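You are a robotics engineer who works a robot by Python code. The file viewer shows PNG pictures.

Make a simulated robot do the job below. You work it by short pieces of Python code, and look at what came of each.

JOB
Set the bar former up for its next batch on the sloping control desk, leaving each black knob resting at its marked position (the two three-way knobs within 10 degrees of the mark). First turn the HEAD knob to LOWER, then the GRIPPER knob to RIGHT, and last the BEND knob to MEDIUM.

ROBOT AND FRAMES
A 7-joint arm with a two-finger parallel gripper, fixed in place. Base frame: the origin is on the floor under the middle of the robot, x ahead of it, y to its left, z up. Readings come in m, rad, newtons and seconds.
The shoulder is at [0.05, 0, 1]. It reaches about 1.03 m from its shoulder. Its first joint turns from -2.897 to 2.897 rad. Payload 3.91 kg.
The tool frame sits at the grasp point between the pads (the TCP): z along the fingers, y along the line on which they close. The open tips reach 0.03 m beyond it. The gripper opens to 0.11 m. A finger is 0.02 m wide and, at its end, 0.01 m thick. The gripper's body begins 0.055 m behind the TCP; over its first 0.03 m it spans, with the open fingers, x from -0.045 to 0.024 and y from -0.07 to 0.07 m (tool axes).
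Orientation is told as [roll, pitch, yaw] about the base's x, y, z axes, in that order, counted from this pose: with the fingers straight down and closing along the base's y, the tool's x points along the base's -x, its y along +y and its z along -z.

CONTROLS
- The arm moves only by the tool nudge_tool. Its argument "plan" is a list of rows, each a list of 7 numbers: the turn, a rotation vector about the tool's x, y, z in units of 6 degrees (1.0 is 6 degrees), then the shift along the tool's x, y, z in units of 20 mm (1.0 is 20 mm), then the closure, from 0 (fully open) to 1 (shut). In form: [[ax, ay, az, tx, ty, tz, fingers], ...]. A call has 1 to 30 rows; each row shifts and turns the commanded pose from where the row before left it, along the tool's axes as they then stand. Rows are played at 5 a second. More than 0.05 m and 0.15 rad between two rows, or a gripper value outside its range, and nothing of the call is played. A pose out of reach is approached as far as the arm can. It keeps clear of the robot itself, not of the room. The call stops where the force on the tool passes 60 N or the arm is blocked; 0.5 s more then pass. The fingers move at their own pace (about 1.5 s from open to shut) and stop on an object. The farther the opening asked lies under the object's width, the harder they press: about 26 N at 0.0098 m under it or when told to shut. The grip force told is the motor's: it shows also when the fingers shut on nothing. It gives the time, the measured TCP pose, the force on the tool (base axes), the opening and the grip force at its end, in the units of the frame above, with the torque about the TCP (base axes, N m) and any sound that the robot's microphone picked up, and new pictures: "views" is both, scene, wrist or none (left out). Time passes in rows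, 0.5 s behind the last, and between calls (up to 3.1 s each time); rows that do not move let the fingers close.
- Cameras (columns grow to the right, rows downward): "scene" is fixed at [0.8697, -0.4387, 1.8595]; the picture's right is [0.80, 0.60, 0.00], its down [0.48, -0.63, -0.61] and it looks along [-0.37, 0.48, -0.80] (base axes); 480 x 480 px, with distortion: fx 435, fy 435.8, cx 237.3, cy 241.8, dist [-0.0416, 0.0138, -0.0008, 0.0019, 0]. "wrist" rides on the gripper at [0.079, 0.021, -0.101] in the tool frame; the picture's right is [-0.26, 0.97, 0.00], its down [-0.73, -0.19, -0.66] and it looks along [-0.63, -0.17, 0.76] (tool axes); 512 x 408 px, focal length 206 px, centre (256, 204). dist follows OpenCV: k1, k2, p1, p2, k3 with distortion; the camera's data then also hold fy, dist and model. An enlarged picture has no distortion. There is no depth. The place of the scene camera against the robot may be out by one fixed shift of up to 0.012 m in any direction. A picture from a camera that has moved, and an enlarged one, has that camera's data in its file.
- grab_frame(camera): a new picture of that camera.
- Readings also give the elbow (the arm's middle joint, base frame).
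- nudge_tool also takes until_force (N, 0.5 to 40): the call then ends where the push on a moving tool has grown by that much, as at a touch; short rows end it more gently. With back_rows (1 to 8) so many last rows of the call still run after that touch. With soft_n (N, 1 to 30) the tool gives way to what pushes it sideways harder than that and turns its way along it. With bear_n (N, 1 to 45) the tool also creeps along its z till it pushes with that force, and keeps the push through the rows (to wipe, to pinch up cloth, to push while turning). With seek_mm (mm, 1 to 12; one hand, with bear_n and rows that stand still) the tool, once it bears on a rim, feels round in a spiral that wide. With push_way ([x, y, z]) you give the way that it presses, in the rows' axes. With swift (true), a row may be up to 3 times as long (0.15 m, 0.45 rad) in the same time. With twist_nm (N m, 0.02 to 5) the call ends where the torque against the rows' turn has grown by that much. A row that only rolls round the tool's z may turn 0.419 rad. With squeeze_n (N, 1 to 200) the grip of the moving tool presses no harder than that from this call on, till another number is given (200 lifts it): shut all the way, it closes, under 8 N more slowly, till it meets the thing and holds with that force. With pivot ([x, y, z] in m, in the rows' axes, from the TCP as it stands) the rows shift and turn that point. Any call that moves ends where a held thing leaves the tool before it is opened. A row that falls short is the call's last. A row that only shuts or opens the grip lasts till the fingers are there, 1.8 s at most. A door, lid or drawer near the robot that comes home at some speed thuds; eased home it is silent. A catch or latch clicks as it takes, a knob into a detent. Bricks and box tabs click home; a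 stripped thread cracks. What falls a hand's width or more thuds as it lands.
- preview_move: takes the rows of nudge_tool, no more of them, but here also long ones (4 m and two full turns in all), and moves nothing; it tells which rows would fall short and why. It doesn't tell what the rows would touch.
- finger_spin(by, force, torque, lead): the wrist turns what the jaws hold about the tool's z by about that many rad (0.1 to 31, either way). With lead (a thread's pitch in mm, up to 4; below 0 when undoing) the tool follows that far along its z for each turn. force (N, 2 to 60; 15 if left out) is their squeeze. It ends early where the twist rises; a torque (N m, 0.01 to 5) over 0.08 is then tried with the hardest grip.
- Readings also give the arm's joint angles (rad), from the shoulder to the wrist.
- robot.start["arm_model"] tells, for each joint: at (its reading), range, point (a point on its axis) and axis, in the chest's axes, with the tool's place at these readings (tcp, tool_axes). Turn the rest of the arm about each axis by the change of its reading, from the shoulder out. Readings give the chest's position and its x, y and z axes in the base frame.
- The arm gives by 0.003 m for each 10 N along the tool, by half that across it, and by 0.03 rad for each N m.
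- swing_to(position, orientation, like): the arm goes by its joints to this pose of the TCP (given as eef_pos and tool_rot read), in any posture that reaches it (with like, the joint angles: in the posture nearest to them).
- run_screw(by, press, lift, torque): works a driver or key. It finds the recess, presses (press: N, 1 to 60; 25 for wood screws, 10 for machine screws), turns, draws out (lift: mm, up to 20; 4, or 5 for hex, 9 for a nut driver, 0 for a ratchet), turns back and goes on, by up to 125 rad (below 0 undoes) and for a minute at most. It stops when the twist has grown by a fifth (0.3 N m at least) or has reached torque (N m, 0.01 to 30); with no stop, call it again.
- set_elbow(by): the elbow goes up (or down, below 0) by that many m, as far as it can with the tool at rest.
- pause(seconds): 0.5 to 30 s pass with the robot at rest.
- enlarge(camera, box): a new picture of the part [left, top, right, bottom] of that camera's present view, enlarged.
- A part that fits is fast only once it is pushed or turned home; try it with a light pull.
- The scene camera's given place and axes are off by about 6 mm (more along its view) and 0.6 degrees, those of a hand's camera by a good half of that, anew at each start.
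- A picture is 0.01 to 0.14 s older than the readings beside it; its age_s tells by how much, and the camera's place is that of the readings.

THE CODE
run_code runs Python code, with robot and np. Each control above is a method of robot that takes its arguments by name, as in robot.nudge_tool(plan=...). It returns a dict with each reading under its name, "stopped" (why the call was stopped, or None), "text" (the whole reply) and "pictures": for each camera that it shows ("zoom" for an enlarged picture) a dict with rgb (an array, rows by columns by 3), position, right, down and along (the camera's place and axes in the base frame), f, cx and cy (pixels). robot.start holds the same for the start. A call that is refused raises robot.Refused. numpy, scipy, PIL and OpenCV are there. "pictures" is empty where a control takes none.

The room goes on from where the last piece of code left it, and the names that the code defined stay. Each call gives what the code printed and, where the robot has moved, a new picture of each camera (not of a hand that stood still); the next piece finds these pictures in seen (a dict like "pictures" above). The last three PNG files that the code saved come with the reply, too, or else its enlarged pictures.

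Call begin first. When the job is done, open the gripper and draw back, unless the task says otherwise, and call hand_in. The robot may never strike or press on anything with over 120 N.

Request:
begin()

```text
The code runs in /workdir/runs/start0.
time_s: 0.0
eef_pos: [0.3634, -0.2702, 1.2895]
tool_rot: [0.001, 0.0, 0.001]
contact_force: [-0.9, 0.4, 0.0]
ft_torque: [0.01, -0.01, -0.01]
grip_width: 0.11
grip_force: 0.0
joint angles: [0.691, -0.054, -0.017, 1.543, -0.002, 1.653, -0.709]
elbow: [0.0619, -0.0112, 1.4222]
chest position: [-0.0005, 0.0006, 1.0006]
chest axes: [[1.0, 0.0, 0.0], [0.0, 1.0, 0.0], [0.0, 0.0, 1.0]]
at 0 s; pictures: scene, wrist
```

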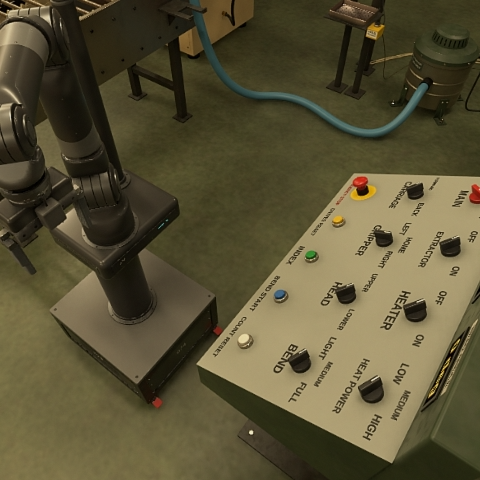

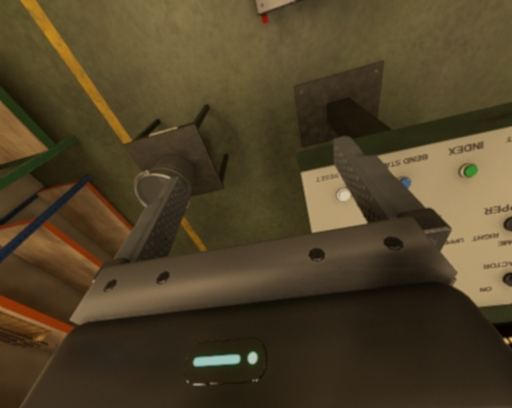

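```python
print(robot.start.keys())
print(robot.start['arm_model'])
for k,v in robot.start['pictures'].items():
    print(k,{a:b for a,b in v.items() if a!='rgb'})
r=robot.enlarge(camera='scene',box=[190,160,480,480])
print(r['text'])
r=robot.enlarge(camera='scene',box=[260,260,400,400])
r=robot.enlarge(camera='scene',box=[330,170,470,310])
```

```text
dict_keys(['stopped', 'text', 'time_s', 'eef_pos', 'tool_rot', 'contact_force', 'ft_torque', 'grip_width', 'grip_force', 'joint angles', 'elbow', 'chest position', 'chest axes', 'pictures', 'arm_model'])
{'at': [0.6915, -0.05393, -0.0178, 1.54287, -0.00105, 1.65248, -0.70913], 'range': [[-2.86234, 2.86234], [-1.46608, 2.05949], [-2.56563, 2.56563], [0.03491, 2.56563], [-2.86234, 2.86234], [-2.00713, 2.00713], [-3.00197, 3.00197]], 'point': [[0.05, 0.0, -0.1798], [0.05, 0.0, 0.0002], [0.0447, 0.0043, 0.1261], [0.0625, -0.0113, 0.4218], [0.1569, -0.0923, 0.4717], [0.3626, -0.2689, 0.4939], [0.3626, -0.2689, 0.4239]], 'axis': [[0.0, 0.0, -1.0], [0.6376, 0.7703, 0.0], [-0.0415, 0.0343, 0.9985], [0.6512, 0.7589, 0.001], [0.7563, -0.6491, 0.0818], [0.6513, 0.7589, 0.0], [0.0001, -0.0001, -1.0]], 'slides': [False, False, False, False, False, False, False], 'tcp': [0.3626, -0.2689, 0.2889], 'tool_axes': [[-1.0, 0.0, -0.0001], [0.0, 1.0, -0.0001], [0.0001, -0.0001, -1.0]]}
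scene {'position': array([ 0.8697, -0.4387,  1.8595]), 'right': array([0.7978, 0.6029, 0.    ]), 'down': array([ 0.4797, -0.6349, -0.6056]), 'along': array([-0.3651,  0.4832, -0.7958]), 'f': 435.0, 'cx': 237.3, 'cy': 241.8, 'fy': 435.8, 'dist': array([-0.0416,  0.0138, -0.0008,  0.0019,  0.    ]), 'model': 'radial', 'age_s': 0.107}
wrist {'position': array([ 0.2828, -0.2472,  1.3894]), 'right': array([2.587e-01, 9.660e-01, 3.000e-04]), 'down': array([ 0.7299, -0.1958,  0.655 ]), 'along': array([ 0.6327, -0.1692, -0.7557]), 'f': 205.5, 'cx': 256.0, 'cy': 204.0, 'age_s': 0.031}
1.48 times; it has an f, cx and cy of its own
at 0 s; pictures: 002_zoom.png, 003_zoom.png, 004_zoom.png
```

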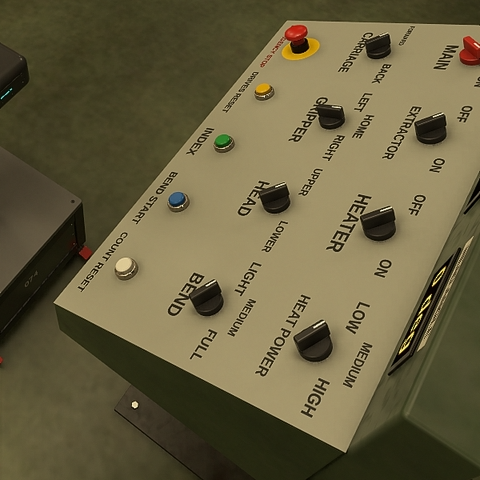

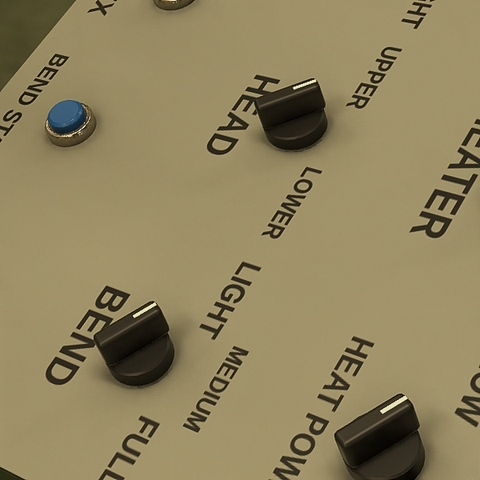

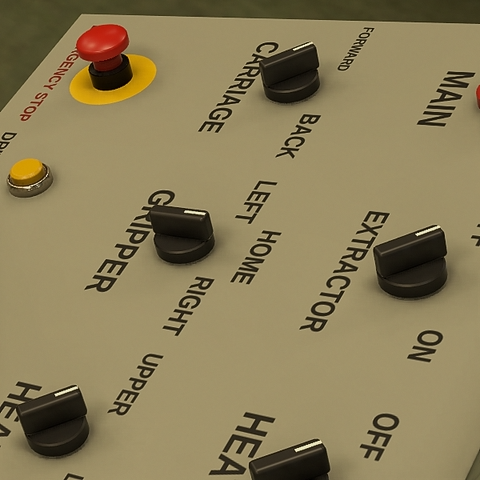

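```python
import cv2
from scipy.spatial.transform import Rotation as Rot
from PIL import Image
np.set_printoptions(precision=4,suppress=True)
def ray(c,u,v):
    fy=c.get('fy',c['f'])
    if c.get('dist') is not None:
        K=np.array([[c['f'],0,c['cx']],[0,fy,c['cy']],[0,0,1.]])
        x,y=cv2.undistortPoints(np.array([[[u,v]]],float),K,np.array(c['dist'],float))[0,0]
    else:
        x=(u-c['cx'])/c['f'];y=(v-c['cy'])/fy
    d=np.array(c['along'])+x*np.array(c['right'])+y*np.array(c['down'])
    return np.array(c['position']),d/np.linalg.norm(d)
def tri(rs):
    A=np.zeros((3,3));b=np.zeros(3)
    for o,d in rs:
        M=np.eye(3)-np.outer(d,d);A+=M;b+=M@o
    p=np.linalg.solve(A,b)
    return p,[np.linalg.norm(np.cross(p-o,d)) for o,d in rs]
def proj(c,p):
    q=np.array(p)-np.array(c['position'])
    x=q@c['right']/(q@c['along']);y=q@c['down']/(q@c['along'])
    if c.get('dist') is not None:
        k1,k2,p1,p2,k3=c['dist'];r2=x*x+y*y
        s=1+k1*r2+k2*r2**2+k3*r2**3
        x,y=x*s+2*p1*x*y+p2*(r2+2*x*x),y*s+p1*(r2+2*y*y)+2*p2*x*y
    return np.array([c['cx']+c['f']*x,c['cy']+c.get('fy',c['f'])*y])
S0=robot.start['pictures']['scene'];W0=robot.start['pictures']['wrist']
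for n,a,b in [('white',(245,340),(343,195)),('blue',(281,295),(405,183)),('green',(311,256),(470,171)),('corner',(197,364),(300,168)),('gripper',(383,238),(510,224)),('extr',(450,245),(510,279))]:
    print(n,*tri([ray(S0,*a),ray(W0,*b)]))
```

```text
white [ 0.6442 -0.1171  0.992 ] [np.float64(0.004069726984789007), np.float64(0.004069726984789058)]
blue [0.6446 0.0231 0.9916] [np.float64(0.0030386587180973156), np.float64(0.003038658718097295)]
green [0.6439 0.1558 0.9948] [np.float64(0.0035469885041138596), np.float64(0.0035469885041138714)]
corner [ 0.5776 -0.2053  0.9334] [np.float64(0.00431060965766824), np.float64(0.004310609657668282)]
gripper [0.7713 0.243  1.0643] [np.float64(0.01050981993793805), np.float64(0.01050981993793811)]
extr [0.9008 0.2472 1.1343] [np.float64(0.0121608854129296), np.float64(0.012160885412929517)]
at 0 s; pictures: none, as the robot has not moved
```

```python
Z0={}
for n,(u,v) in dict(bend=(305,365),head=(345,297),grip=(385,242),heatp=(375,392),heater=(415,312),extr=(450,247),carr=(415,195)).items():
    l=min(u-40,400)
    Z0[n]=robot.enlarge(camera='scene',box=[l,v-40,l+80,v+40])['pictures']['zoom']
Z0['all']=robot.enlarge(camera='scene',box=[190,160,480,480])['pictures']['zoom']
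R0=np.diag([-1.,1,-1])
def rpy2R(r): return Rot.from_euler('xyz',r).as_matrix()@R0
def R2rpy(R): return Rot.from_matrix(R@R0.T).as_euler('xyz')
last=robot.start
def pose(r=None):
    r=r or last
    return np.array(r['eef_pos']),rpy2R(r['tool_rot'])
def rows_to(p,R,g,p0=None,Ra=None,step=0.03,astep=0.1,nmin=1):
    if p0 is None: p0,Ra=pose()
    rv=Rot.from_matrix(Ra.T@R).as_rotvec()
    n=int(max(nmin,np.ceil(np.linalg.norm(p-p0)/step),np.ceil(np.linalg.norm(rv)/astep)))
    rows=[];Rc=Ra.copy();dp=(p-p0)/n
    for i in range(n):
        rows.append([*(rv/n/np.radians(6)),*(Rc.T@dp/0.02),g])
        Rc=Rc@Rot.from_rotvec(rv/n).as_matrix()
    return [[float(x) for x in r] for r in rows]
def nudge(rows,**k):
    global last
    last=robot.nudge_tool(plan=rows,**k)
    return last
def brief(r=None):
    r=r or last
    print({k:r.get(k) for k in ['stopped','time_s','eef_pos','tool_rot','contact_force','ft_torque','grip_width','grip_force','joint angles']})
rows=rows_to(np.array([0.60,0.0,1.27]),rpy2R([0,np.radians(-20),0]),0)
print(robot.preview_move(plan=rows)['text'])
r=nudge(rows,views='both');print(r['text'])
```

```text
every row is in reach
time_s: 3.0
eef_pos: [0.6016, 0.0017, 1.2694]
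tool_rot: [-0.001, -0.352, -0.004]
contact_force: [-0.2, -0.9, 0.0]
ft_torque: [-0.02, 0.03, 0.02]
grip_width: 0.11
grip_force: 0.1
joint angles: [0.298, 0.105, 0.339, 1.45, -0.052, 1.239, 0.044]
elbow: [0.1341, -0.0091, 1.4146]
joints allow a turn about the tool's z of: [2.967, -2.967]
chest position: [-0.0005, 0.0006, 1.0006]
chest axes: [[1.0, 0.0, 0.0], [0.0, 1.0, 0.0], [0.0, 0.0, 1.0]]
at 3 s; pictures: scene, wrist, 010_zoom.png, 011_zoom.png, 012_zoom.png
```

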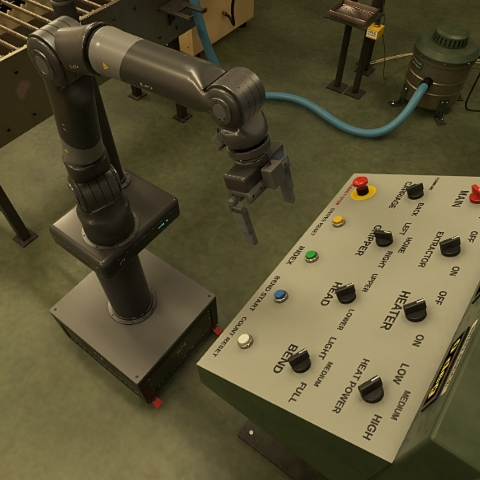

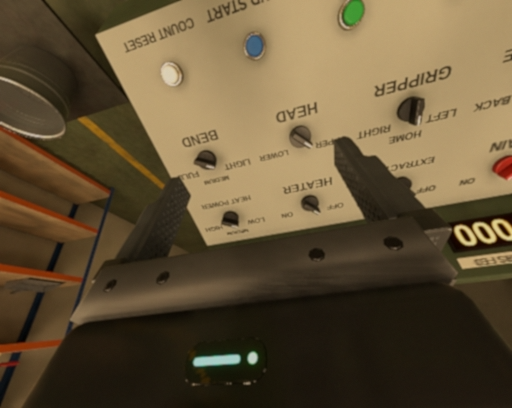

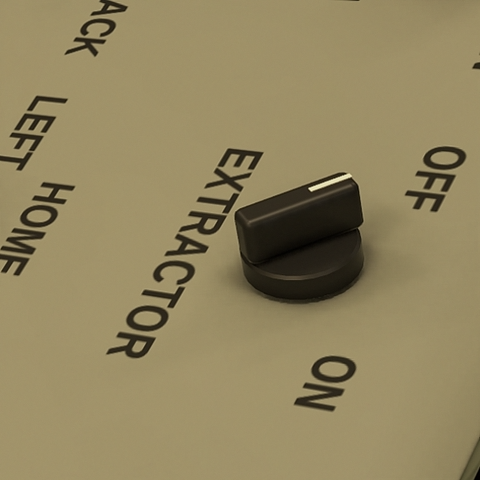

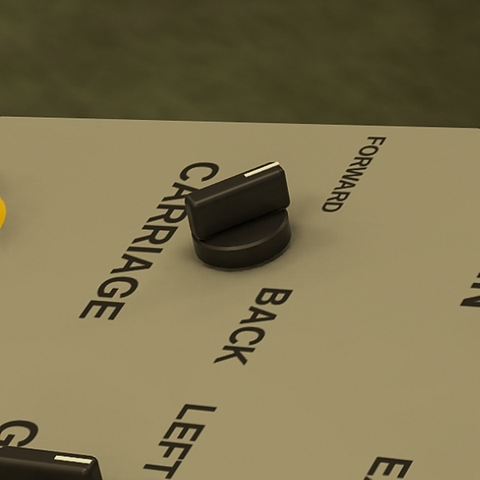

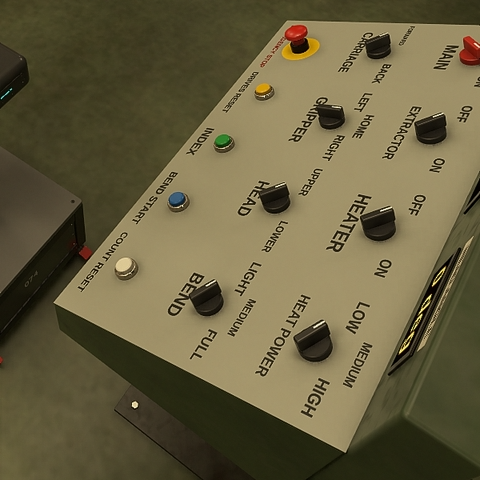

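```python
V=[]
def snap(tag,boxes=([64,0,448,240],)):
    out=[]
    for b in boxes:
        z=robot.enlarge(camera='wrist',box=list(b))['pictures']['zoom']
        z['tag']=tag;z['pose']=pose();V.append(z);out.append(z)
    return out
def goto(p,R,g,views='none',**k):
    rows=rows_to(np.array(p,float),R,g,**k)
    rows+= [[0,0,0,0,0,0,g]]
    return nudge(rows,views=views)
B=([128,0,384,204],)
for i,p in enumerate([(0.73,-0.09,1.22),(0.73,0.06,1.22),(0.73,0.21,1.22)]):
    goto(p,rpy2R([0,np.radians(-22),0]),0);brief()
    z=snap(i,B)[0];print(z['rgb'].shape,z['f'],z['cx'],z['cy'])
```

```text
{'stopped': None, 'time_s': 4.7, 'eef_pos': [0.7279, -0.0913, 1.2182], 'tool_rot': [-0.006, -0.377, 0.01], 'contact_force': [-0.5, 0.9, -0.7], 'ft_torque': [0.01, 0.0, -0.03], 'grip_width': 0.11, 'grip_force': 0.0, 'joint angles': [0.33, 0.435, 0.286, 1.141, -0.094, 1.203, -0.082]}
(408, 512, 3) 410.9 256.0 408.0
{'stopped': None, 'time_s': 6.2, 'eef_pos': [0.7315, 0.0609, 1.2206], 'tool_rot': [-0.002, -0.388, -0.002], 'contact_force': [-0.3, 0.1, -0.3], 'ft_torque': [0.01, 0.02, 0.0], 'grip_width': 0.11, 'grip_force': 0.1, 'joint angles': [0.103, 0.433, 0.325, 1.143, -0.218, 1.204, 0.213]}
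(408, 512, 3) 410.9 256.0 408.0
{'stopped': None, 'time_s': 7.8, 'eef_pos': [0.7282, 0.2106, 1.2225], 'tool_rot': [0.006, -0.384, -0.007], 'contact_force': [0.3, 0.4, 0.3], 'ft_torque': [0.02, 0.03, 0.01], 'grip_width': 0.11, 'grip_force': 0.2, 'joint angles': [-0.162, 0.527, 0.314, 0.99, -0.314, 1.295, 0.447]}
(408, 512, 3) 410.9 256.0 408.0
at 8 s; pictures: scene, wrist, 017_zoom.png, 019_zoom.png, 021_zoom.png
```

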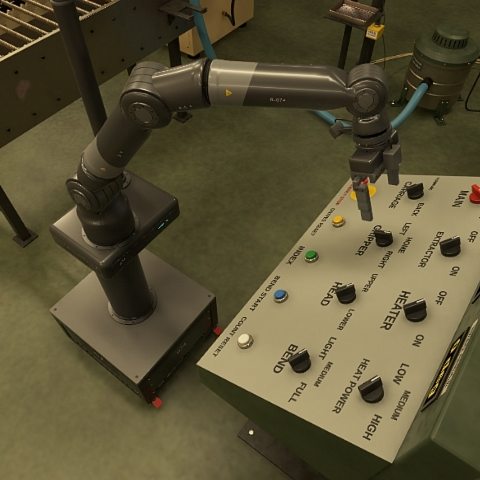

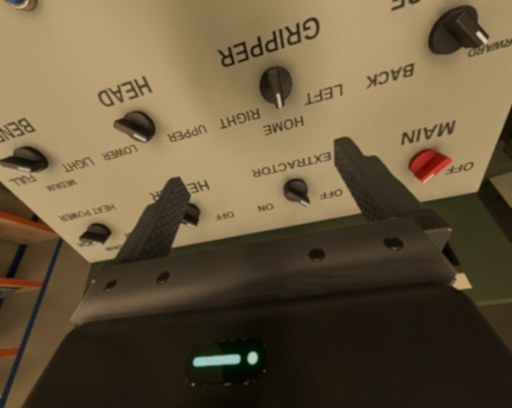

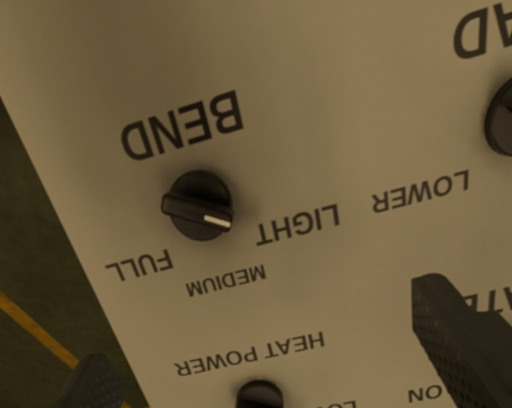

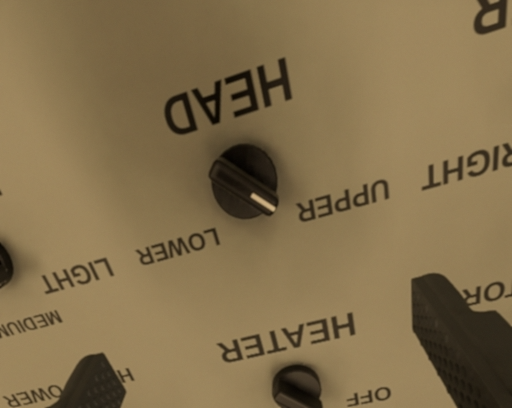

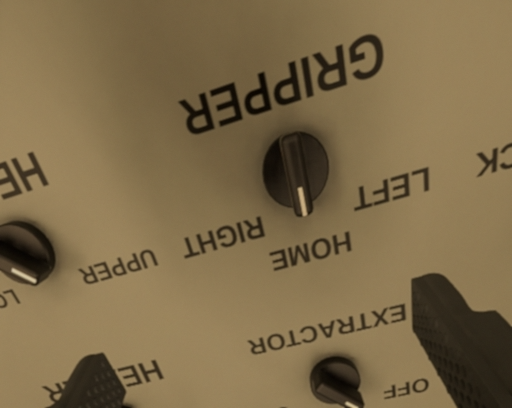

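```python
from scipy.optimize import least_squares
print(tri([ray(V[0],372,203),ray(V[1],138,256)]))
print('lower L',tri([ray(V[0],467,172),ray(V[1],217,229)]))
print('upper U',tri([ray(V[1],386,180),ray(V[2],154,250)]))
print('right T',tri([ray(V[1],423,188),ray(V[2],185,257)]))
print('light L',tri([ray(V[0],338,205),ray(V[1],110,259)]))
print('head mark',tri([ray(V[1],263,203),ray(V[2],24,275)]))
print('head H',tri([ray(V[1],287,59),ray(V[2],38,152)]))
print('head D',tri([ray(V[1],196,130),ray(V[0],486,55)]))
print('heater R',tri([ray(V[1],222,362),ray(V[0],410,403)]))
```

```text
(array([ 0.7951, -0.0194,  1.0635]), [np.float64(0.0011601096056550748), np.float64(0.00116010960565499)])
lower L (array([0.7938, 0.036 , 1.0607]), [np.float64(0.0009505278954168999), np.float64(0.0009505278954168839)])
upper U (array([0.7925, 0.1411, 1.0605]), [np.float64(6.153191752770598e-05), np.float64(6.153191752756017e-05)])
right T (array([0.7982, 0.1605, 1.0684]), [np.float64(8.196549243907512e-05), np.float64(8.196549243923887e-05)])
light L (array([ 0.7934, -0.0393,  1.0602]), [np.float64(0.00069139548528274), np.float64(0.000691395485282871)])
head mark (array([0.7651, 0.07  , 1.0856]), [np.float64(0.00041450187117351154), np.float64(0.0004145018711734877)])
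head H (array([0.7318, 0.0969, 1.0279]), [np.float64(0.00022580709854041014), np.float64(0.0002258070985404592)])
head D (array([0.7454, 0.0417, 1.0405]), [np.float64(0.0012234173552823106), np.float64(0.0012234173552822896)])
heater R (array([ 0.8827, -0.0001,  1.1306]), [np.float64(0.02906947764715735), np.float64(0.02906947764715732)])
at 8 s; pictures: none, as the robot has not moved
```

```python
sl=np.radians(28.5)
n=np.array([-np.sin(sl),0,np.cos(sl)])
Rn=rpy2R([0,-sl,0])
def Rroll(a): return Rn@Rot.from_rotvec([0,0,np.radians(a)]).as_matrix()
K=np.array([0.770,0.062,1.048])
for i,(a,h) in enumerate([(-50,0.13),(0,0.13),(55,0.13)]):
    R=Rroll(a)
    print(robot.preview_move(plan=rows_to(K+h*n,R,0))['text'])
    goto(K+h*n,R,0);robot.pause(seconds=0.5);last=robot.pause(seconds=0.5);brief()
    z=snap(10+i,([96,0,416,255],))[0]
```

```text
every row is in reach
{'stopped': None, 'time_s': 11.2, 'eef_pos': [0.7105, 0.0602, 1.1617], 'tool_rot': [-0.393, -0.318, 0.936], 'contact_force': [-0.1, -0.5, -0.5], 'ft_torque': [-0.01, -0.01, -0.03], 'grip_width': 0.11, 'grip_force': 0.0, 'joint angles': [0.253, 0.34, 0.475, 1.471, -0.29, 0.883, -0.585]}
every row is in reach
{'stopped': None, 'time_s': 14.4, 'eef_pos': [0.7067, 0.0626, 1.1619], 'tool_rot': [-0.005, -0.498, 0.008], 'contact_force': [-0.4, -0.5, 0.2], 'ft_torque': [0.0, 0.0, 0.0], 'grip_width': 0.11, 'grip_force': 0.1, 'joint angles': [0.124, 0.316, 0.309, 1.48, -0.218, 0.874, 0.241]}
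every row is in reach
{'stopped': None, 'time_s': 17.8, 'eef_pos': [0.7084, 0.0626, 1.1642], 'tool_rot': [0.414, -0.277, -1.021], 'contact_force': [0.7, 0.1, 0.1], 'ft_torque': [0.01, 0.0, -0.03], 'grip_width': 0.11, 'grip_force': 0.0, 'joint angles': [-0.01, 0.309, 0.133, 1.473, -0.136, 0.874, 1.15]}
at 18 s; pictures: scene, wrist, 027_zoom.png, 032_zoom.png, 037_zoom.png
```

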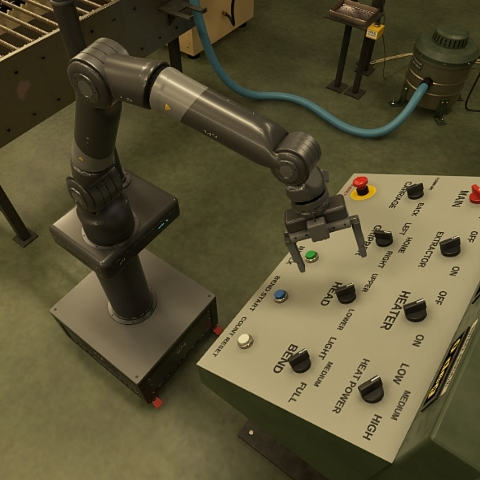

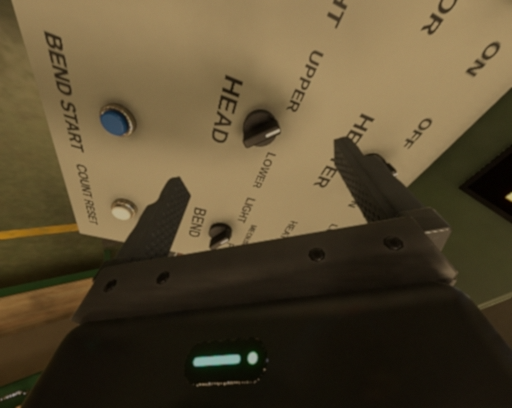

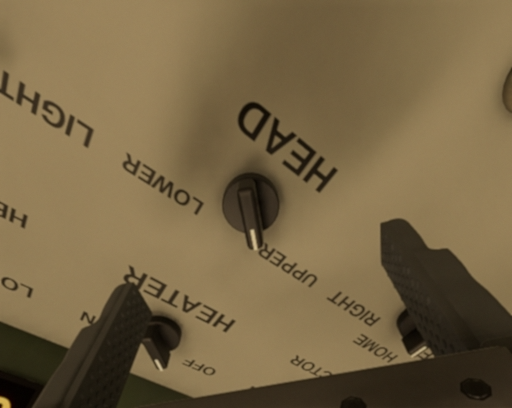

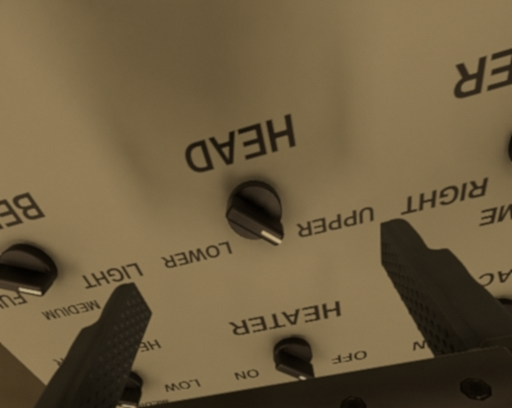

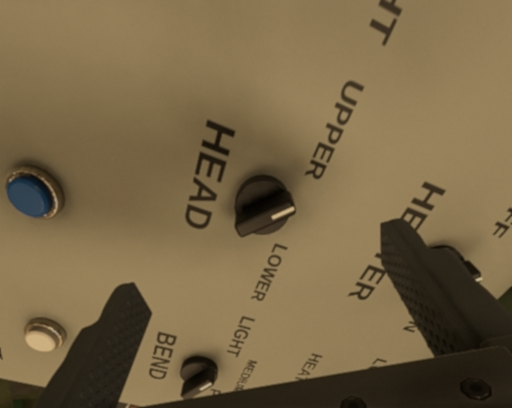

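```python
def frame(n):
    e1=np.cross([1.,0,0],n);e1/=np.linalg.norm(e1)   # to the right as seen from the robot
    e2=np.cross(n,e1);return e1,e2
def projN(c,P):
    q=P-np.array(c['position']);z=q@c['along']
    x=q@c['right']/z;y=q@c['down']/z
    if c.get('dist') is not None:
        k1,k2,p1,p2,k3=c['dist'];r2=x*x+y*y
        s=1+k1*r2+k2*r2**2+k3*r2**3
        x,y=x*s+2*p1*x*y+p2*(r2+2*x*x),y*s+p1*(r2+2*y*y)+2*p2*x*y
    return np.stack([c['cx']+c['f']*x,c['cy']+c.get('fy',c['f'])*y],-1)
def ortho(c,O,n,ext=(-0.3,0.3,-0.15,0.18),res=0.0005,h=0):
    e1,e2=frame(n)
    a=np.arange(ext[0],ext[1],res);b=np.arange(ext[3],ext[2],-res)
    A,Bq=np.meshgrid(a,b)
    P=O+h*n+A[...,None]*e1+Bq[...,None]*e2
    uv=projN(c,P).astype(np.float32)
    return cv2.remap(np.ascontiguousarray(c['rgb']),uv[...,0],uv[...,1],cv2.INTER_CUBIC),uv,A,Bq
print(frame(n))
sift=cv2.SIFT_create(contrastThreshold=0.02)
F=[]
for c in V:
    im,uv,A,Bq=ortho(c,K,n)
    g=cv2.cvtColor(im,cv2.COLOR_RGB2GRAY)
    dark=(g<60).astype(np.uint8)
    big=cv2.dilate(cv2.morphologyEx(dark,cv2.MORPH_OPEN,np.ones((13,13),np.uint8)),np.ones((31,31),np.uint8))
    kp,de=sift.detectAndCompute(g,(1-big).astype(np.uint8)*255)
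    pts=np.array([k.pt for k in kp],np.float32)
    px=np.stack([cv2.remap(uv[...,i],pts[:,0:1],pts[:,1:2],cv2.INTER_LINEAR)[:,0] for i in range(2)],1)
    F.append((pts,de,px,im,kp))
M=[]
for i in range(len(V)):
  for j in range(i+1,len(V)):
    pi,di,xi,_,ki=F[i];pj,dj,xj,_,kj=F[j]
    D=np.linalg.norm(di[:,None]-dj[None],axis=2);D[np.linalg.norm(pi[:,None]-pj[None],axis=2)>24]=1e4
    m=[(a,D[a].argmin()) for a in range(len(pi)) if D[a].min()<200 and D[:,D[a].argmin()].argmin()==a]
    if len(m)<6: continue
    m=np.array(m)
    H,inl=cv2.estimateAffine2D(pi[m[:,0]],pj[m[:,1]],ransacReprojThreshold=1.5)
    m=m[inl[:,0]>0];print(i,j,len(m),(pj[m[:,1]]-pi[m[:,0]]).mean(0))
    if len(m)>=6: M.append((i,j,xi[m[:,0]],xj[m[:,1]]))
Image.fromarray(np.mean([f[3] for f in F],0).clip(0,255).astype(np.uint8)).save('o.png')
```

```text
(array([ 0., -1.,  0.]), array([0.8788, 0.    , 0.4772]))
0 1 134 [1.7264 4.3186]
0 3 83 [5.5466 2.3417]
0 4 79 [3.1801 3.3297]
0 5 76 [0.3603 3.1027]
1 2 123 [3.9676 1.0635]
1 3 249 [ 3.5894 -2.1895]
1 4 214 [ 1.166  -0.5684]
1 5 178 [-2.6458 -0.9544]
2 3 118 [-0.652  -3.5775]
2 4 120 [-3.1056 -1.5948]
2 5 74 [-7.0672 -1.9462]
3 4 227 [-2.4962  1.6303]
3 5 143 [-6.1292  1.2334]
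4 5 173 [-3.6632 -0.2802]
at 18 s; pictures: o.png
```

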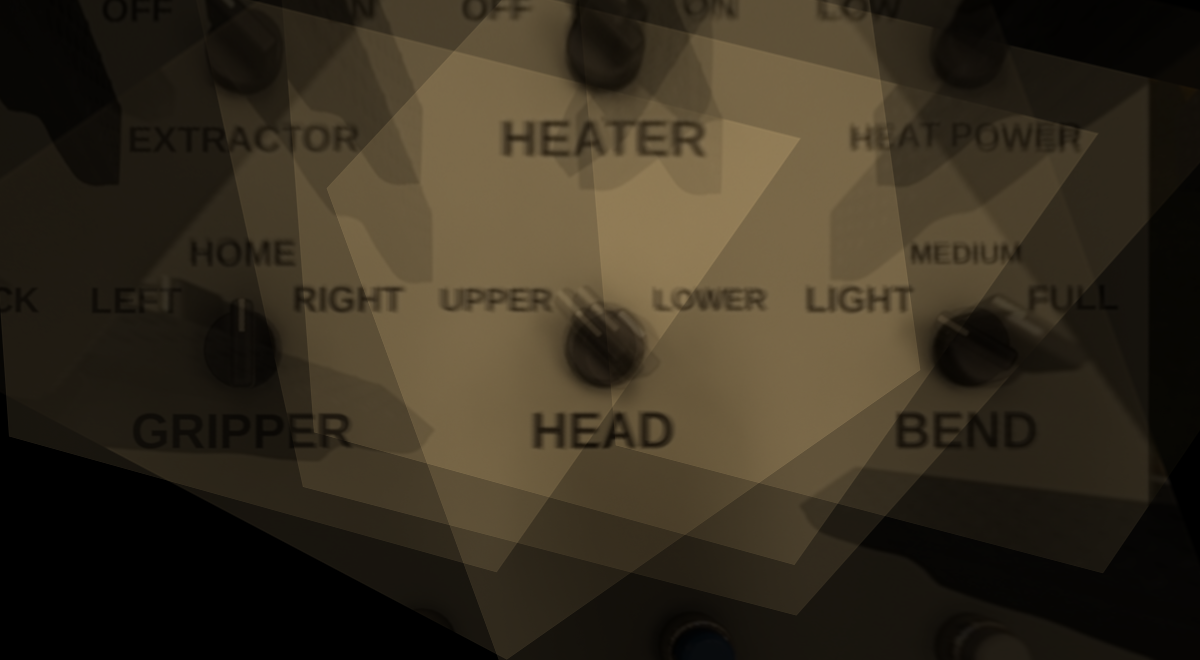

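```python
def corr(c,ex,pv=np.zeros(6)):
    # ex: rotation (cam axes) and shift (cam axes) of the wrist camera
    Rc=np.stack([c['right'],c['down'],c['along']],1)
    U,_,Vt=np.linalg.svd(Rc);Rc=U@Vt
    R2=Rot.from_rotvec(pv[:3]).as_matrix()@Rc@Rot.from_rotvec(ex[:3]).as_matrix()
    d=dict(c);d['position']=np.array(c['position'])+Rc@ex[3:6]+pv[3:]
    d['right'],d['down'],d['along']=R2.T
    return d
def backp(c,px,O,n,h=0):
    px=np.atleast_2d(px)
    d=np.array([ray(c,*q)[1] for q in px]) if c.get('dist') is not None else (np.array(c['along'])+np.outer((px[:,0]-c['cx'])/c['f'],c['right'])+np.outer((px[:,1]-c['cy'])/c.get('fy',c['f']),c['down']))
    t=((O+h*n-c['position'])@n)/(d@n)
    return c['position']+t[:,None]*d
def unpack(x):
    nn=Rot.from_rotvec([x[0],x[1],0]).apply(n);return nn,K+x[2]*n,x[3:9],x[9:].reshape(-1,6)
def res(x):
    nn,O,ex,pv=unpack(x)
    C=[corr(c,ex,pv[i]) for i,c in enumerate(V)]
    out=[]
    for i,j,a,b in M:
        out.append(((backp(C[i],a,O,nn)-backp(C[j],b,O,nn))/0.0006).ravel())
    out+= [ex[:3]/0.005,ex[3:]/0.003,(pv[:,:3]/0.002).ravel(),(pv[:,3:]/0.0007).ravel()]
    return np.concatenate(out)
s=least_squares(res,np.zeros(9+6*len(V)),x_scale=0.001)
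nn,O,ex,pv=unpack(s.x)
print(nn,np.degrees(np.arccos(nn[2])),O,ex,pv,np.sqrt(np.mean(s.fun**2)),sep='\n')
print(np.sqrt(np.diag(np.linalg.inv(s.jac.T@s.jac)))[:9])
C=[corr(c,ex,pv[i]) for i,c in enumerate(V)]
ims=[ortho(c,O,nn)[0].astype(float) for c in C]
w=[(i.sum(2)>0)[...,None] for i in ims]
Image.fromarray((sum(ims)/np.maximum(sum(w),1)*1.5).clip(0,255).astype(np.uint8)).save('o.png')
```

```text
[-0.4695  0.0012  0.8829]
28.003599478830488
[0.7694 0.062  1.0491]
[ 0.0025  0.0012 -0.0025  0.0008  0.0014  0.003 ]
[[-0.0009  0.0018 -0.001   0.0001  0.0006 -0.0015]
 [-0.0005  0.     -0.     -0.0001 -0.0003  0.0003]
 [ 0.0004 -0.0007  0.0005 -0.0004  0.0001  0.0005]
 [-0.0006  0.0007  0.0007  0.0002 -0.      0.0005]
 [-0.0003 -0.0002 -0.0003 -0.0001  0.0001  0.0003]
 [-0.0001 -0.0016 -0.0003  0.0003 -0.0004 -0.0002]]
0.21717245634633683
[0.0022 0.0019 0.0027 0.0016 0.0022 0.0025 0.0006 0.0017 0.0021]
at 18 s; pictures: o.png
```

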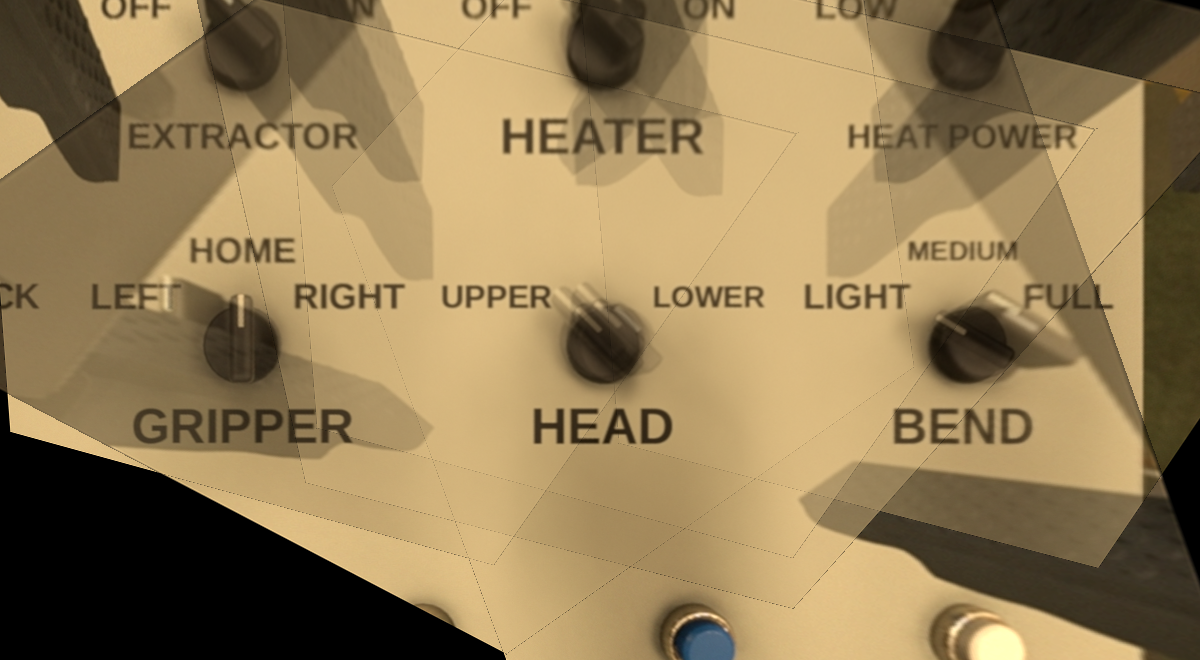

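```python
n=nn;e1,e2=frame(n)
def loc(p): return np.array([(p-O)@e1,(p-O)@e2,(p-O)@n])
def mark(c,guess,rad=18):
    u,v=proj(c,guess).astype(int)
    g=c['rgb'].astype(float).mean(2)
    return g,u,v
def centroid(c,u,v,rad=16):
    g=c['rgb'].astype(float).mean(2)
    sub=g[v-rad:v+rad+1,u-rad:u+rad+1]
    th=0.5*(g[v-2:v+3,u-2:u+3].max()+40)
    nl,lab=cv2.connectedComponents((sub>th).astype(np.uint8))
    k=np.bincount(lab[rad-2:rad+3,rad-2:rad+3].ravel(),minlength=2)[1:].argmax()+1
    ys,xs=np.nonzero(lab==k);return u-rad+xs.mean(),v-rad+ys.mean(),len(xs)
pts={1:(263,203),2:(24,275),3:(253,238),4:(271,237),5:(283,211)}
cs={i:centroid(V[i],*p) for i,p in pts.items()};print(cs)
p,e=tri([ray(C[i],*cs[i][:2]) for i in cs]);print(loc(p),np.array(e))
H=loc(p)[2]
tiles=[]
for ci,a in [(2,-0.18),(1,0),(0,0.181),(3,0),(4,0),(5,0)]:
    im=ortho(C[ci],O,n,ext=(a-0.03,a+0.03,-0.04,0.02),res=0.00015,h=H)[0][:400,:400]
    im=(im.astype(float)*2).clip(0,255).astype(np.uint8)
    for k in range(0,400,67): 
        im[::4,k]=(0,255,0);im[k,::4]=(0,255,0)
    tiles.append(im)
Image.fromarray(np.vstack([np.hstack(tiles[:3]),np.hstack(tiles[3:])])).save('o.png')
Image.fromarray(np.hstack([Z0[k]['rgb'] for k in ['grip','head','bend']])).save('z.png')
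```

```text
{1: (np.float64(262.8201438848921), np.float64(201.9568345323741), 139), 2: (np.float64(22.803418803418804), np.float64(275.05982905982904), 117), 3: (np.float64(247.28731343283582), np.float64(245.4962686567164), 268), 4: (np.float64(273.5229591836735), np.float64(245.42091836734693), 392), 5: (np.float64(282.77), np.float64(212.52), 100)}
[-0.0079  0.0171  0.0357] [0.0018 0.0023 0.0035 0.003  0.0021]
at 18 s; pictures: o.png, z.png
```

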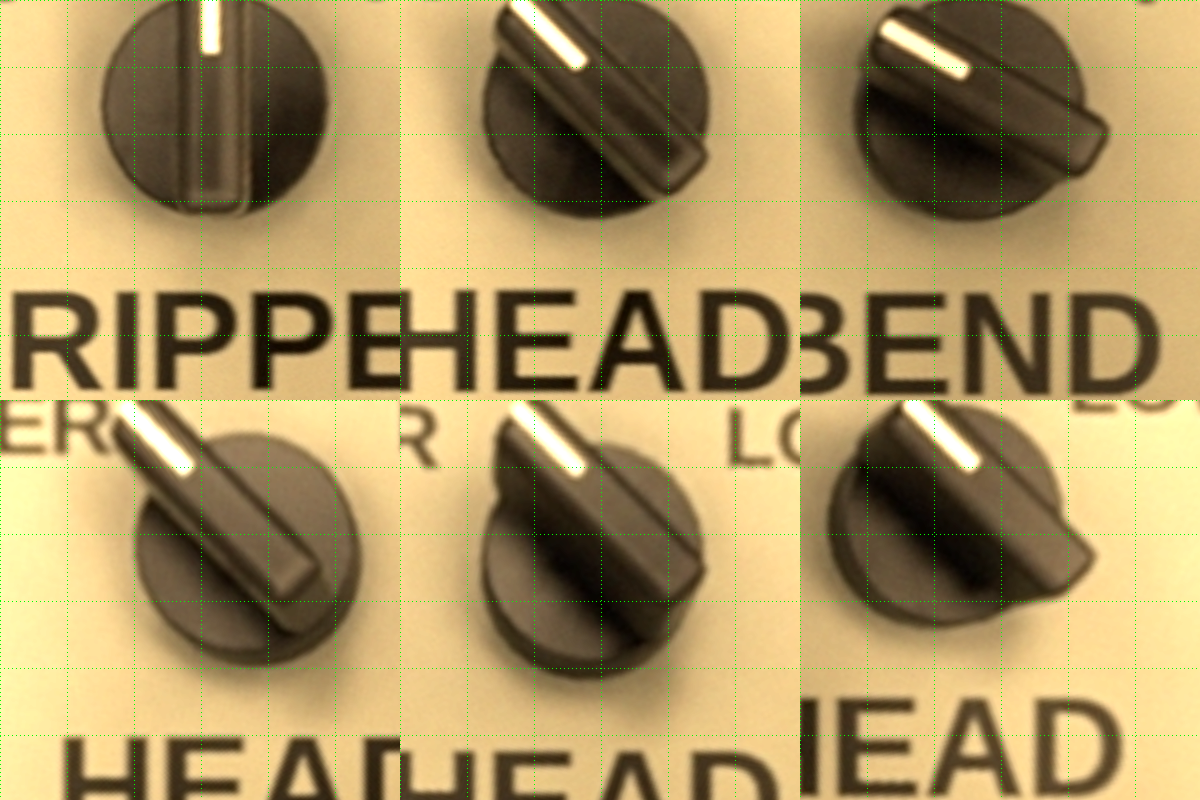

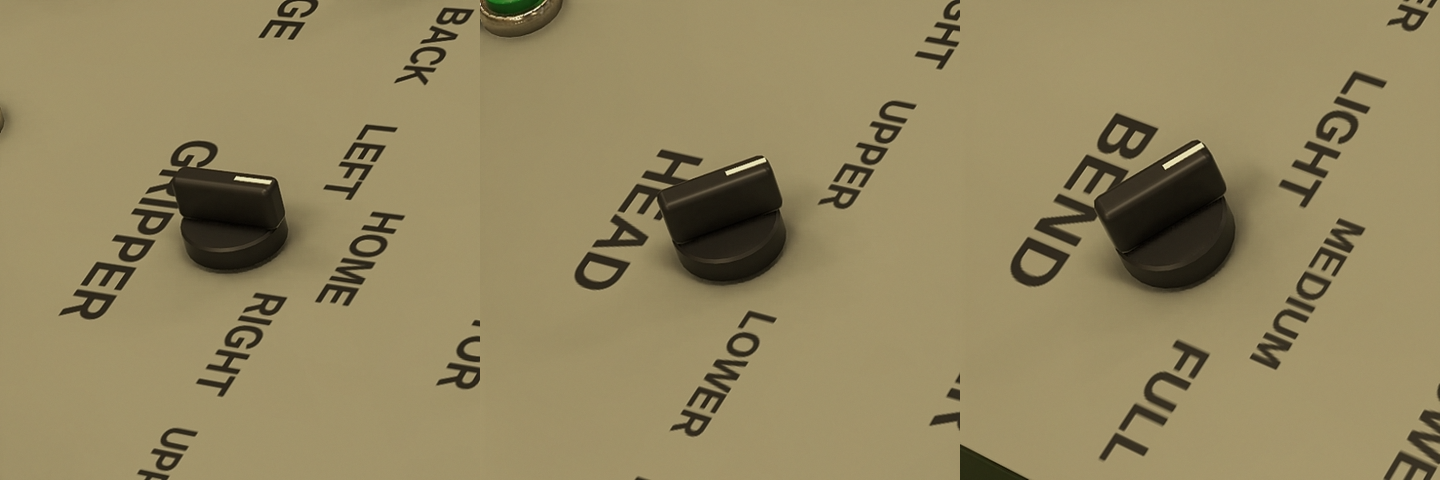

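```python
def markfit(c,ctr,H,res=0.0001,rad=0.024,show=False):
    a,b=ctr
    im,uv,A,Bq=ortho(c,O,n,ext=(a-rad,a+rad,b-rad,b+rad),res=res,h=H)
    g=im.astype(float).mean(2)
    g=cv2.GaussianBlur(g,(0,0),2)
    th=cv2.morphologyEx(g,cv2.MORPH_TOPHAT,cv2.getStructuringElement(cv2.MORPH_ELLIPSE,(61,61)))
    th[np.hypot(A-a,Bq-b)>0.0205]=0
    m=(th>0.55*th.max()).astype(np.uint8)
    nl,lab,st,_=cv2.connectedComponentsWithStats(m)
    k=st[1:,4].argmax()+1
    P=np.stack([A[lab==k],Bq[lab==k]],1);mu=P.mean(0)
    w,v=np.linalg.eigh(np.cov(P.T));d=v[:,1]
    if d@(mu-ctr)<0:d=-d
    t=(P-mu)@d
    return dict(mu=mu,ang=np.degrees(np.arctan2(d[0],d[1])),len=np.ptp(t),im=im,inner=mu+d*t.min(),outer=mu+d*t.max())
rs=[]
for ci in [1,2,3,4,5]:
    f=markfit(C[ci],np.array([0.001,0.006]),0.035);print(ci,f['mu'],round(f['ang'],1),f['len'],f['inner'],f['outer'])
    p=O+f['mu'][0]*e1+f['mu'][1]*e2+0.035*n;d=p-C[ci]['position'];rs.append((C[ci]['position'],d/np.linalg.norm(d)))
p,e=tri(rs);print(loc(p),np.array(e));H=loc(p)[2]
for ci,a in [(2,-0.18),(0,0.181)]:
    f=markfit(C[ci],np.array([a,0.006]),H);print(ci,f['mu'],round(f['ang'],1),f['len'],f['inner'],f['outer'])
rows_=[]
for h in [H,0.012]:
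  tiles=[]
  for ci,a in [(2,-0.18),(0,0.18),(1,0),(3,0),(5,0)]:
    im=ortho(C[ci],O,n,ext=(a-0.03,a+0.03,-0.025,0.035),res=0.0002,h=h)[0][:300,:300]
    im=(im.astype(float)*2).clip(0,255).astype(np.uint8)
    for k in range(0,300,50): 
        im[::4,k]=(0,255,0);im[k,::4]=(0,255,0)
    tiles.append(im)
  rows_.append(np.hstack(tiles))
Image.fromarray(np.vstack(rows_)).save('o.png')
```

```text
1 [-0.0077  0.0154] -44.9 0.013930635882550417 [-0.0028  0.0104] [-0.0126  0.0203]
2 [-0.0092  0.0153] -45.1 0.013366483390683331 [-0.0044  0.0106] [-0.0139  0.02  ]
3 [-0.0068  0.0146] -45.3 0.013932345723449154 [-0.0019  0.0098] [-0.0118  0.0196]
4 [-0.0075  0.0143] -45.1 0.013364408446410288 [-0.0028  0.0096] [-0.0123  0.019 ]
5 [-0.0086  0.0153] -45.0 0.014071596573798454 [-0.0036  0.0102] [-0.0135  0.0202]
[-0.0075  0.0158  0.0322] [0.0001 0.0001 0.0001 0.0002 0.0002]
2 [-0.1786  0.0196] -0.1 0.013702357691845218 [-0.1786  0.0127] [-0.1786  0.0264]
0 [0.1702 0.0132] -60.2 0.014325860721041306 [0.1765 0.0096] [0.1641 0.0167]
at 18 s; pictures: o.png
```

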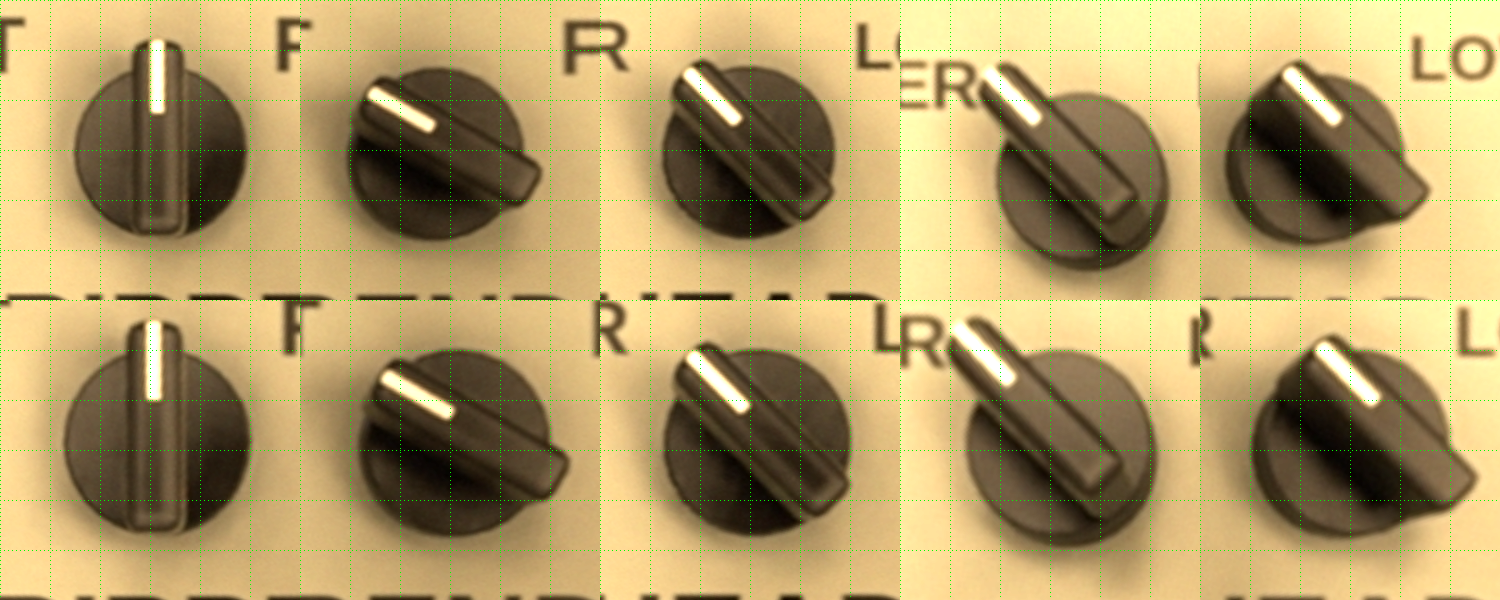

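```python
KN=dict(head=np.array([0.0015,0.0068]),grip=np.array([-0.1786,0.0069]),bend=np.array([0.1812,0.0068]))
Rn=np.stack([-e2,-e1,-n],1);print(np.linalg.det(Rn),R2rpy(Rn))
def W(k,h,off=(0,0)): 
    a,b=KN[k]+np.array(off);return O+a*e1+b*e2+h*n
def state(k):
    p,R=pose();l=loc(p);l[:2]-=KN[k]
    D=Rn.T@R;roll=np.degrees(np.arctan2(D[1,0]-D[0,1],D[0,0]+D[1,1]))
    tilt=np.degrees([R[:,2]@e1,R[:,2]@e2])
    f=np.array(last['contact_force']);t=np.array(last['ft_torque'])
    print(f"t={last['time_s']} off(mm)={np.round(l*1000,1)} roll={roll:.1f} tilt={np.round(tilt,2)} F(desk)={np.round([f@e1,f@e2,f@n],1)} Tz={t@R[:,2]:.3f} w={last['grip_width']} gf={last['grip_force']} stop={last['stopped']}",[ln for ln in last['text'].split('\n') if 'sound' in ln or 'click' in ln or 'heard' in ln])
    return l,roll
G=0.68
goto(W('head',0.13),Rroll(-45),G);state('head')
goto(W('head',0.08),Rroll(-45),G,step=0.015);state('head')
last=robot.pause(seconds=0.5);state('head')
z=robot.enlarge(camera='wrist',box=[176,110,356,254])['pictures']['zoom']
zc=corr(z,ex);im=z['rgb'].copy();p,R=pose()
for sy in [-1,1]:
  for sx in [-1,1]:
    u,v=proj(zc,p+R@np.array([sx*0.01,sy*last['grip_width']/2,0.03]));cv2.circle(im,(int(u),int(v)),2,(0,255,0),-1)
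Image.fromarray(cv2.resize(im,None,fx=2,fy=2)).save('o.png')
```

```text
1.0 [-0.0015 -0.4888  0.0007]
t=21.8 off(mm)=[ -2.4  -0.9 130.5] roll=-44.9 tilt=[-0.1   0.07] F(desk)=[0.1 0.9 0.3] Tz=-0.028 w=0.0351 gf=0.1 stop=None []
t=23.0 off(mm)=[ 1.6 -1.6 78.4] roll=-44.8 tilt=[-0.05  0.07] F(desk)=[-0.5  0.7  0.5] Tz=-0.001 w=0.0351 gf=0.0 stop=None []
t=23.5 off(mm)=[ 1.9 -1.5 78.5] roll=-44.8 tilt=[0.04 0.15] F(desk)=[-0.1 -0.9 -0.9] Tz=-0.001 w=0.0351 gf=0.1 stop=None []
at 24 s; pictures: scene, wrist, o.png
```

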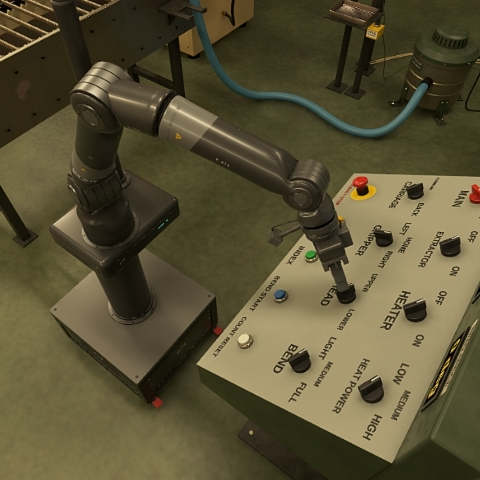

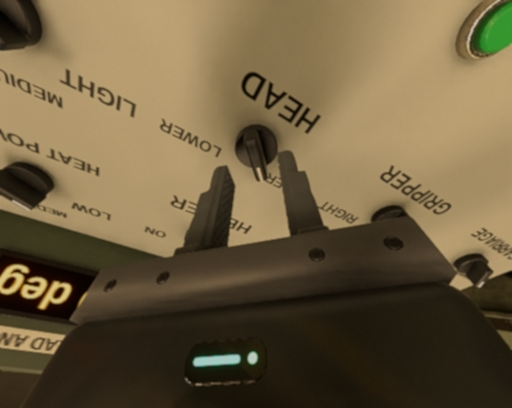

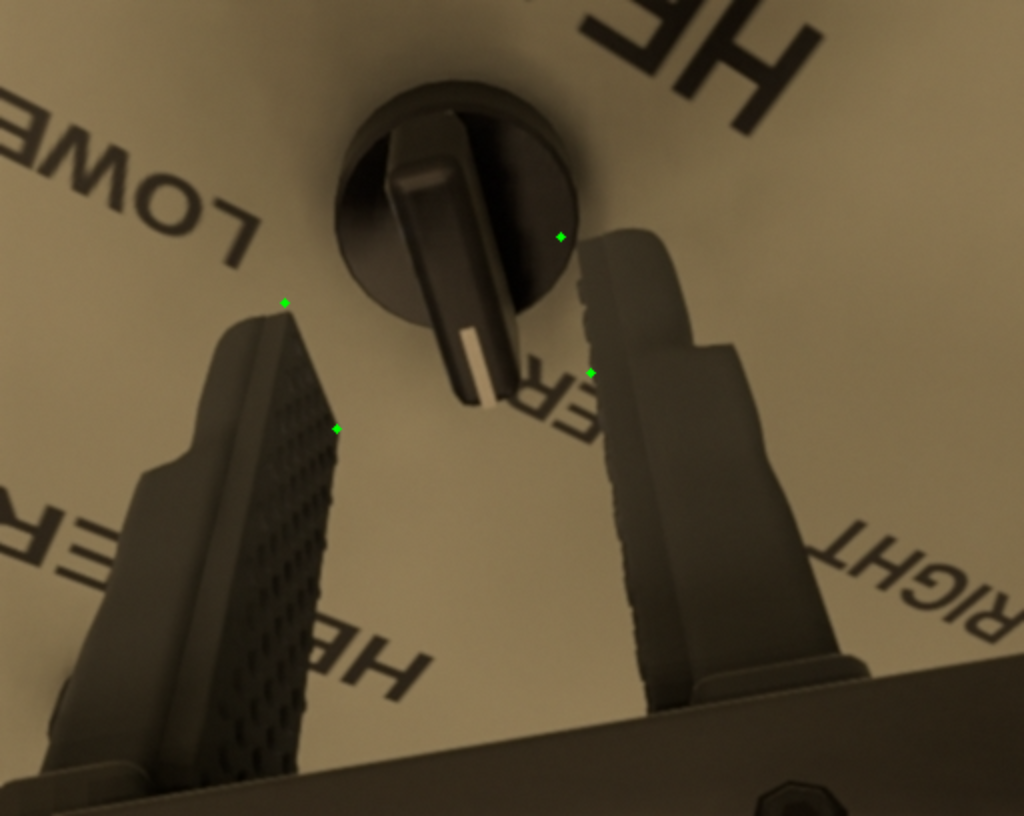

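```python
f=markfit(zc,KN['head'],H);d=np.array([np.sin(np.radians(f['ang'])),np.cos(np.radians(f['ang']))]);print(f['ang'],f['mu']-0.0127*d,f['len'])
def settle(k,h,a,g,it=3,off=(0,0),tol=0.0006):
    for i in range(it):
        p,R=pose()
        if np.linalg.norm(p-W(k,h,off))<tol:break
        goto(W(k,h,off),Rroll(a),g,step=0.01);state(k)
r=nudge(rows_to(W('head',0.047),Rroll(-45),G,step=0.006),until_force=5);state('head')
last=robot.pause(seconds=0.5);state('head')
z=robot.enlarge(camera='wrist',box=[176,110,356,254])['pictures']['zoom']
robot.enlarge(camera='scene',box=[300,250,380,330]);
```

```text
-45.08999178783211 [0.0011 0.0063] 0.012871326657651297
t=25.2 off(mm)=[-1.2 -0.  48.1] roll=-45.2 tilt=[-0.24 -0.01] F(desk)=[-0.1  0.4 -0.1] Tz=0.026 w=0.0351 gf=0.1 stop=None []
t=25.7 off(mm)=[-1.2  0.2 48.3] roll=-45.2 tilt=[-0.24 -0.01] F(desk)=[-0.2 -0.5  0.4] Tz=-0.027 w=0.0351 gf=0.0 stop=None []
at 26 s; pictures: scene, wrist, 046_zoom.png, 047_zoom.png
```

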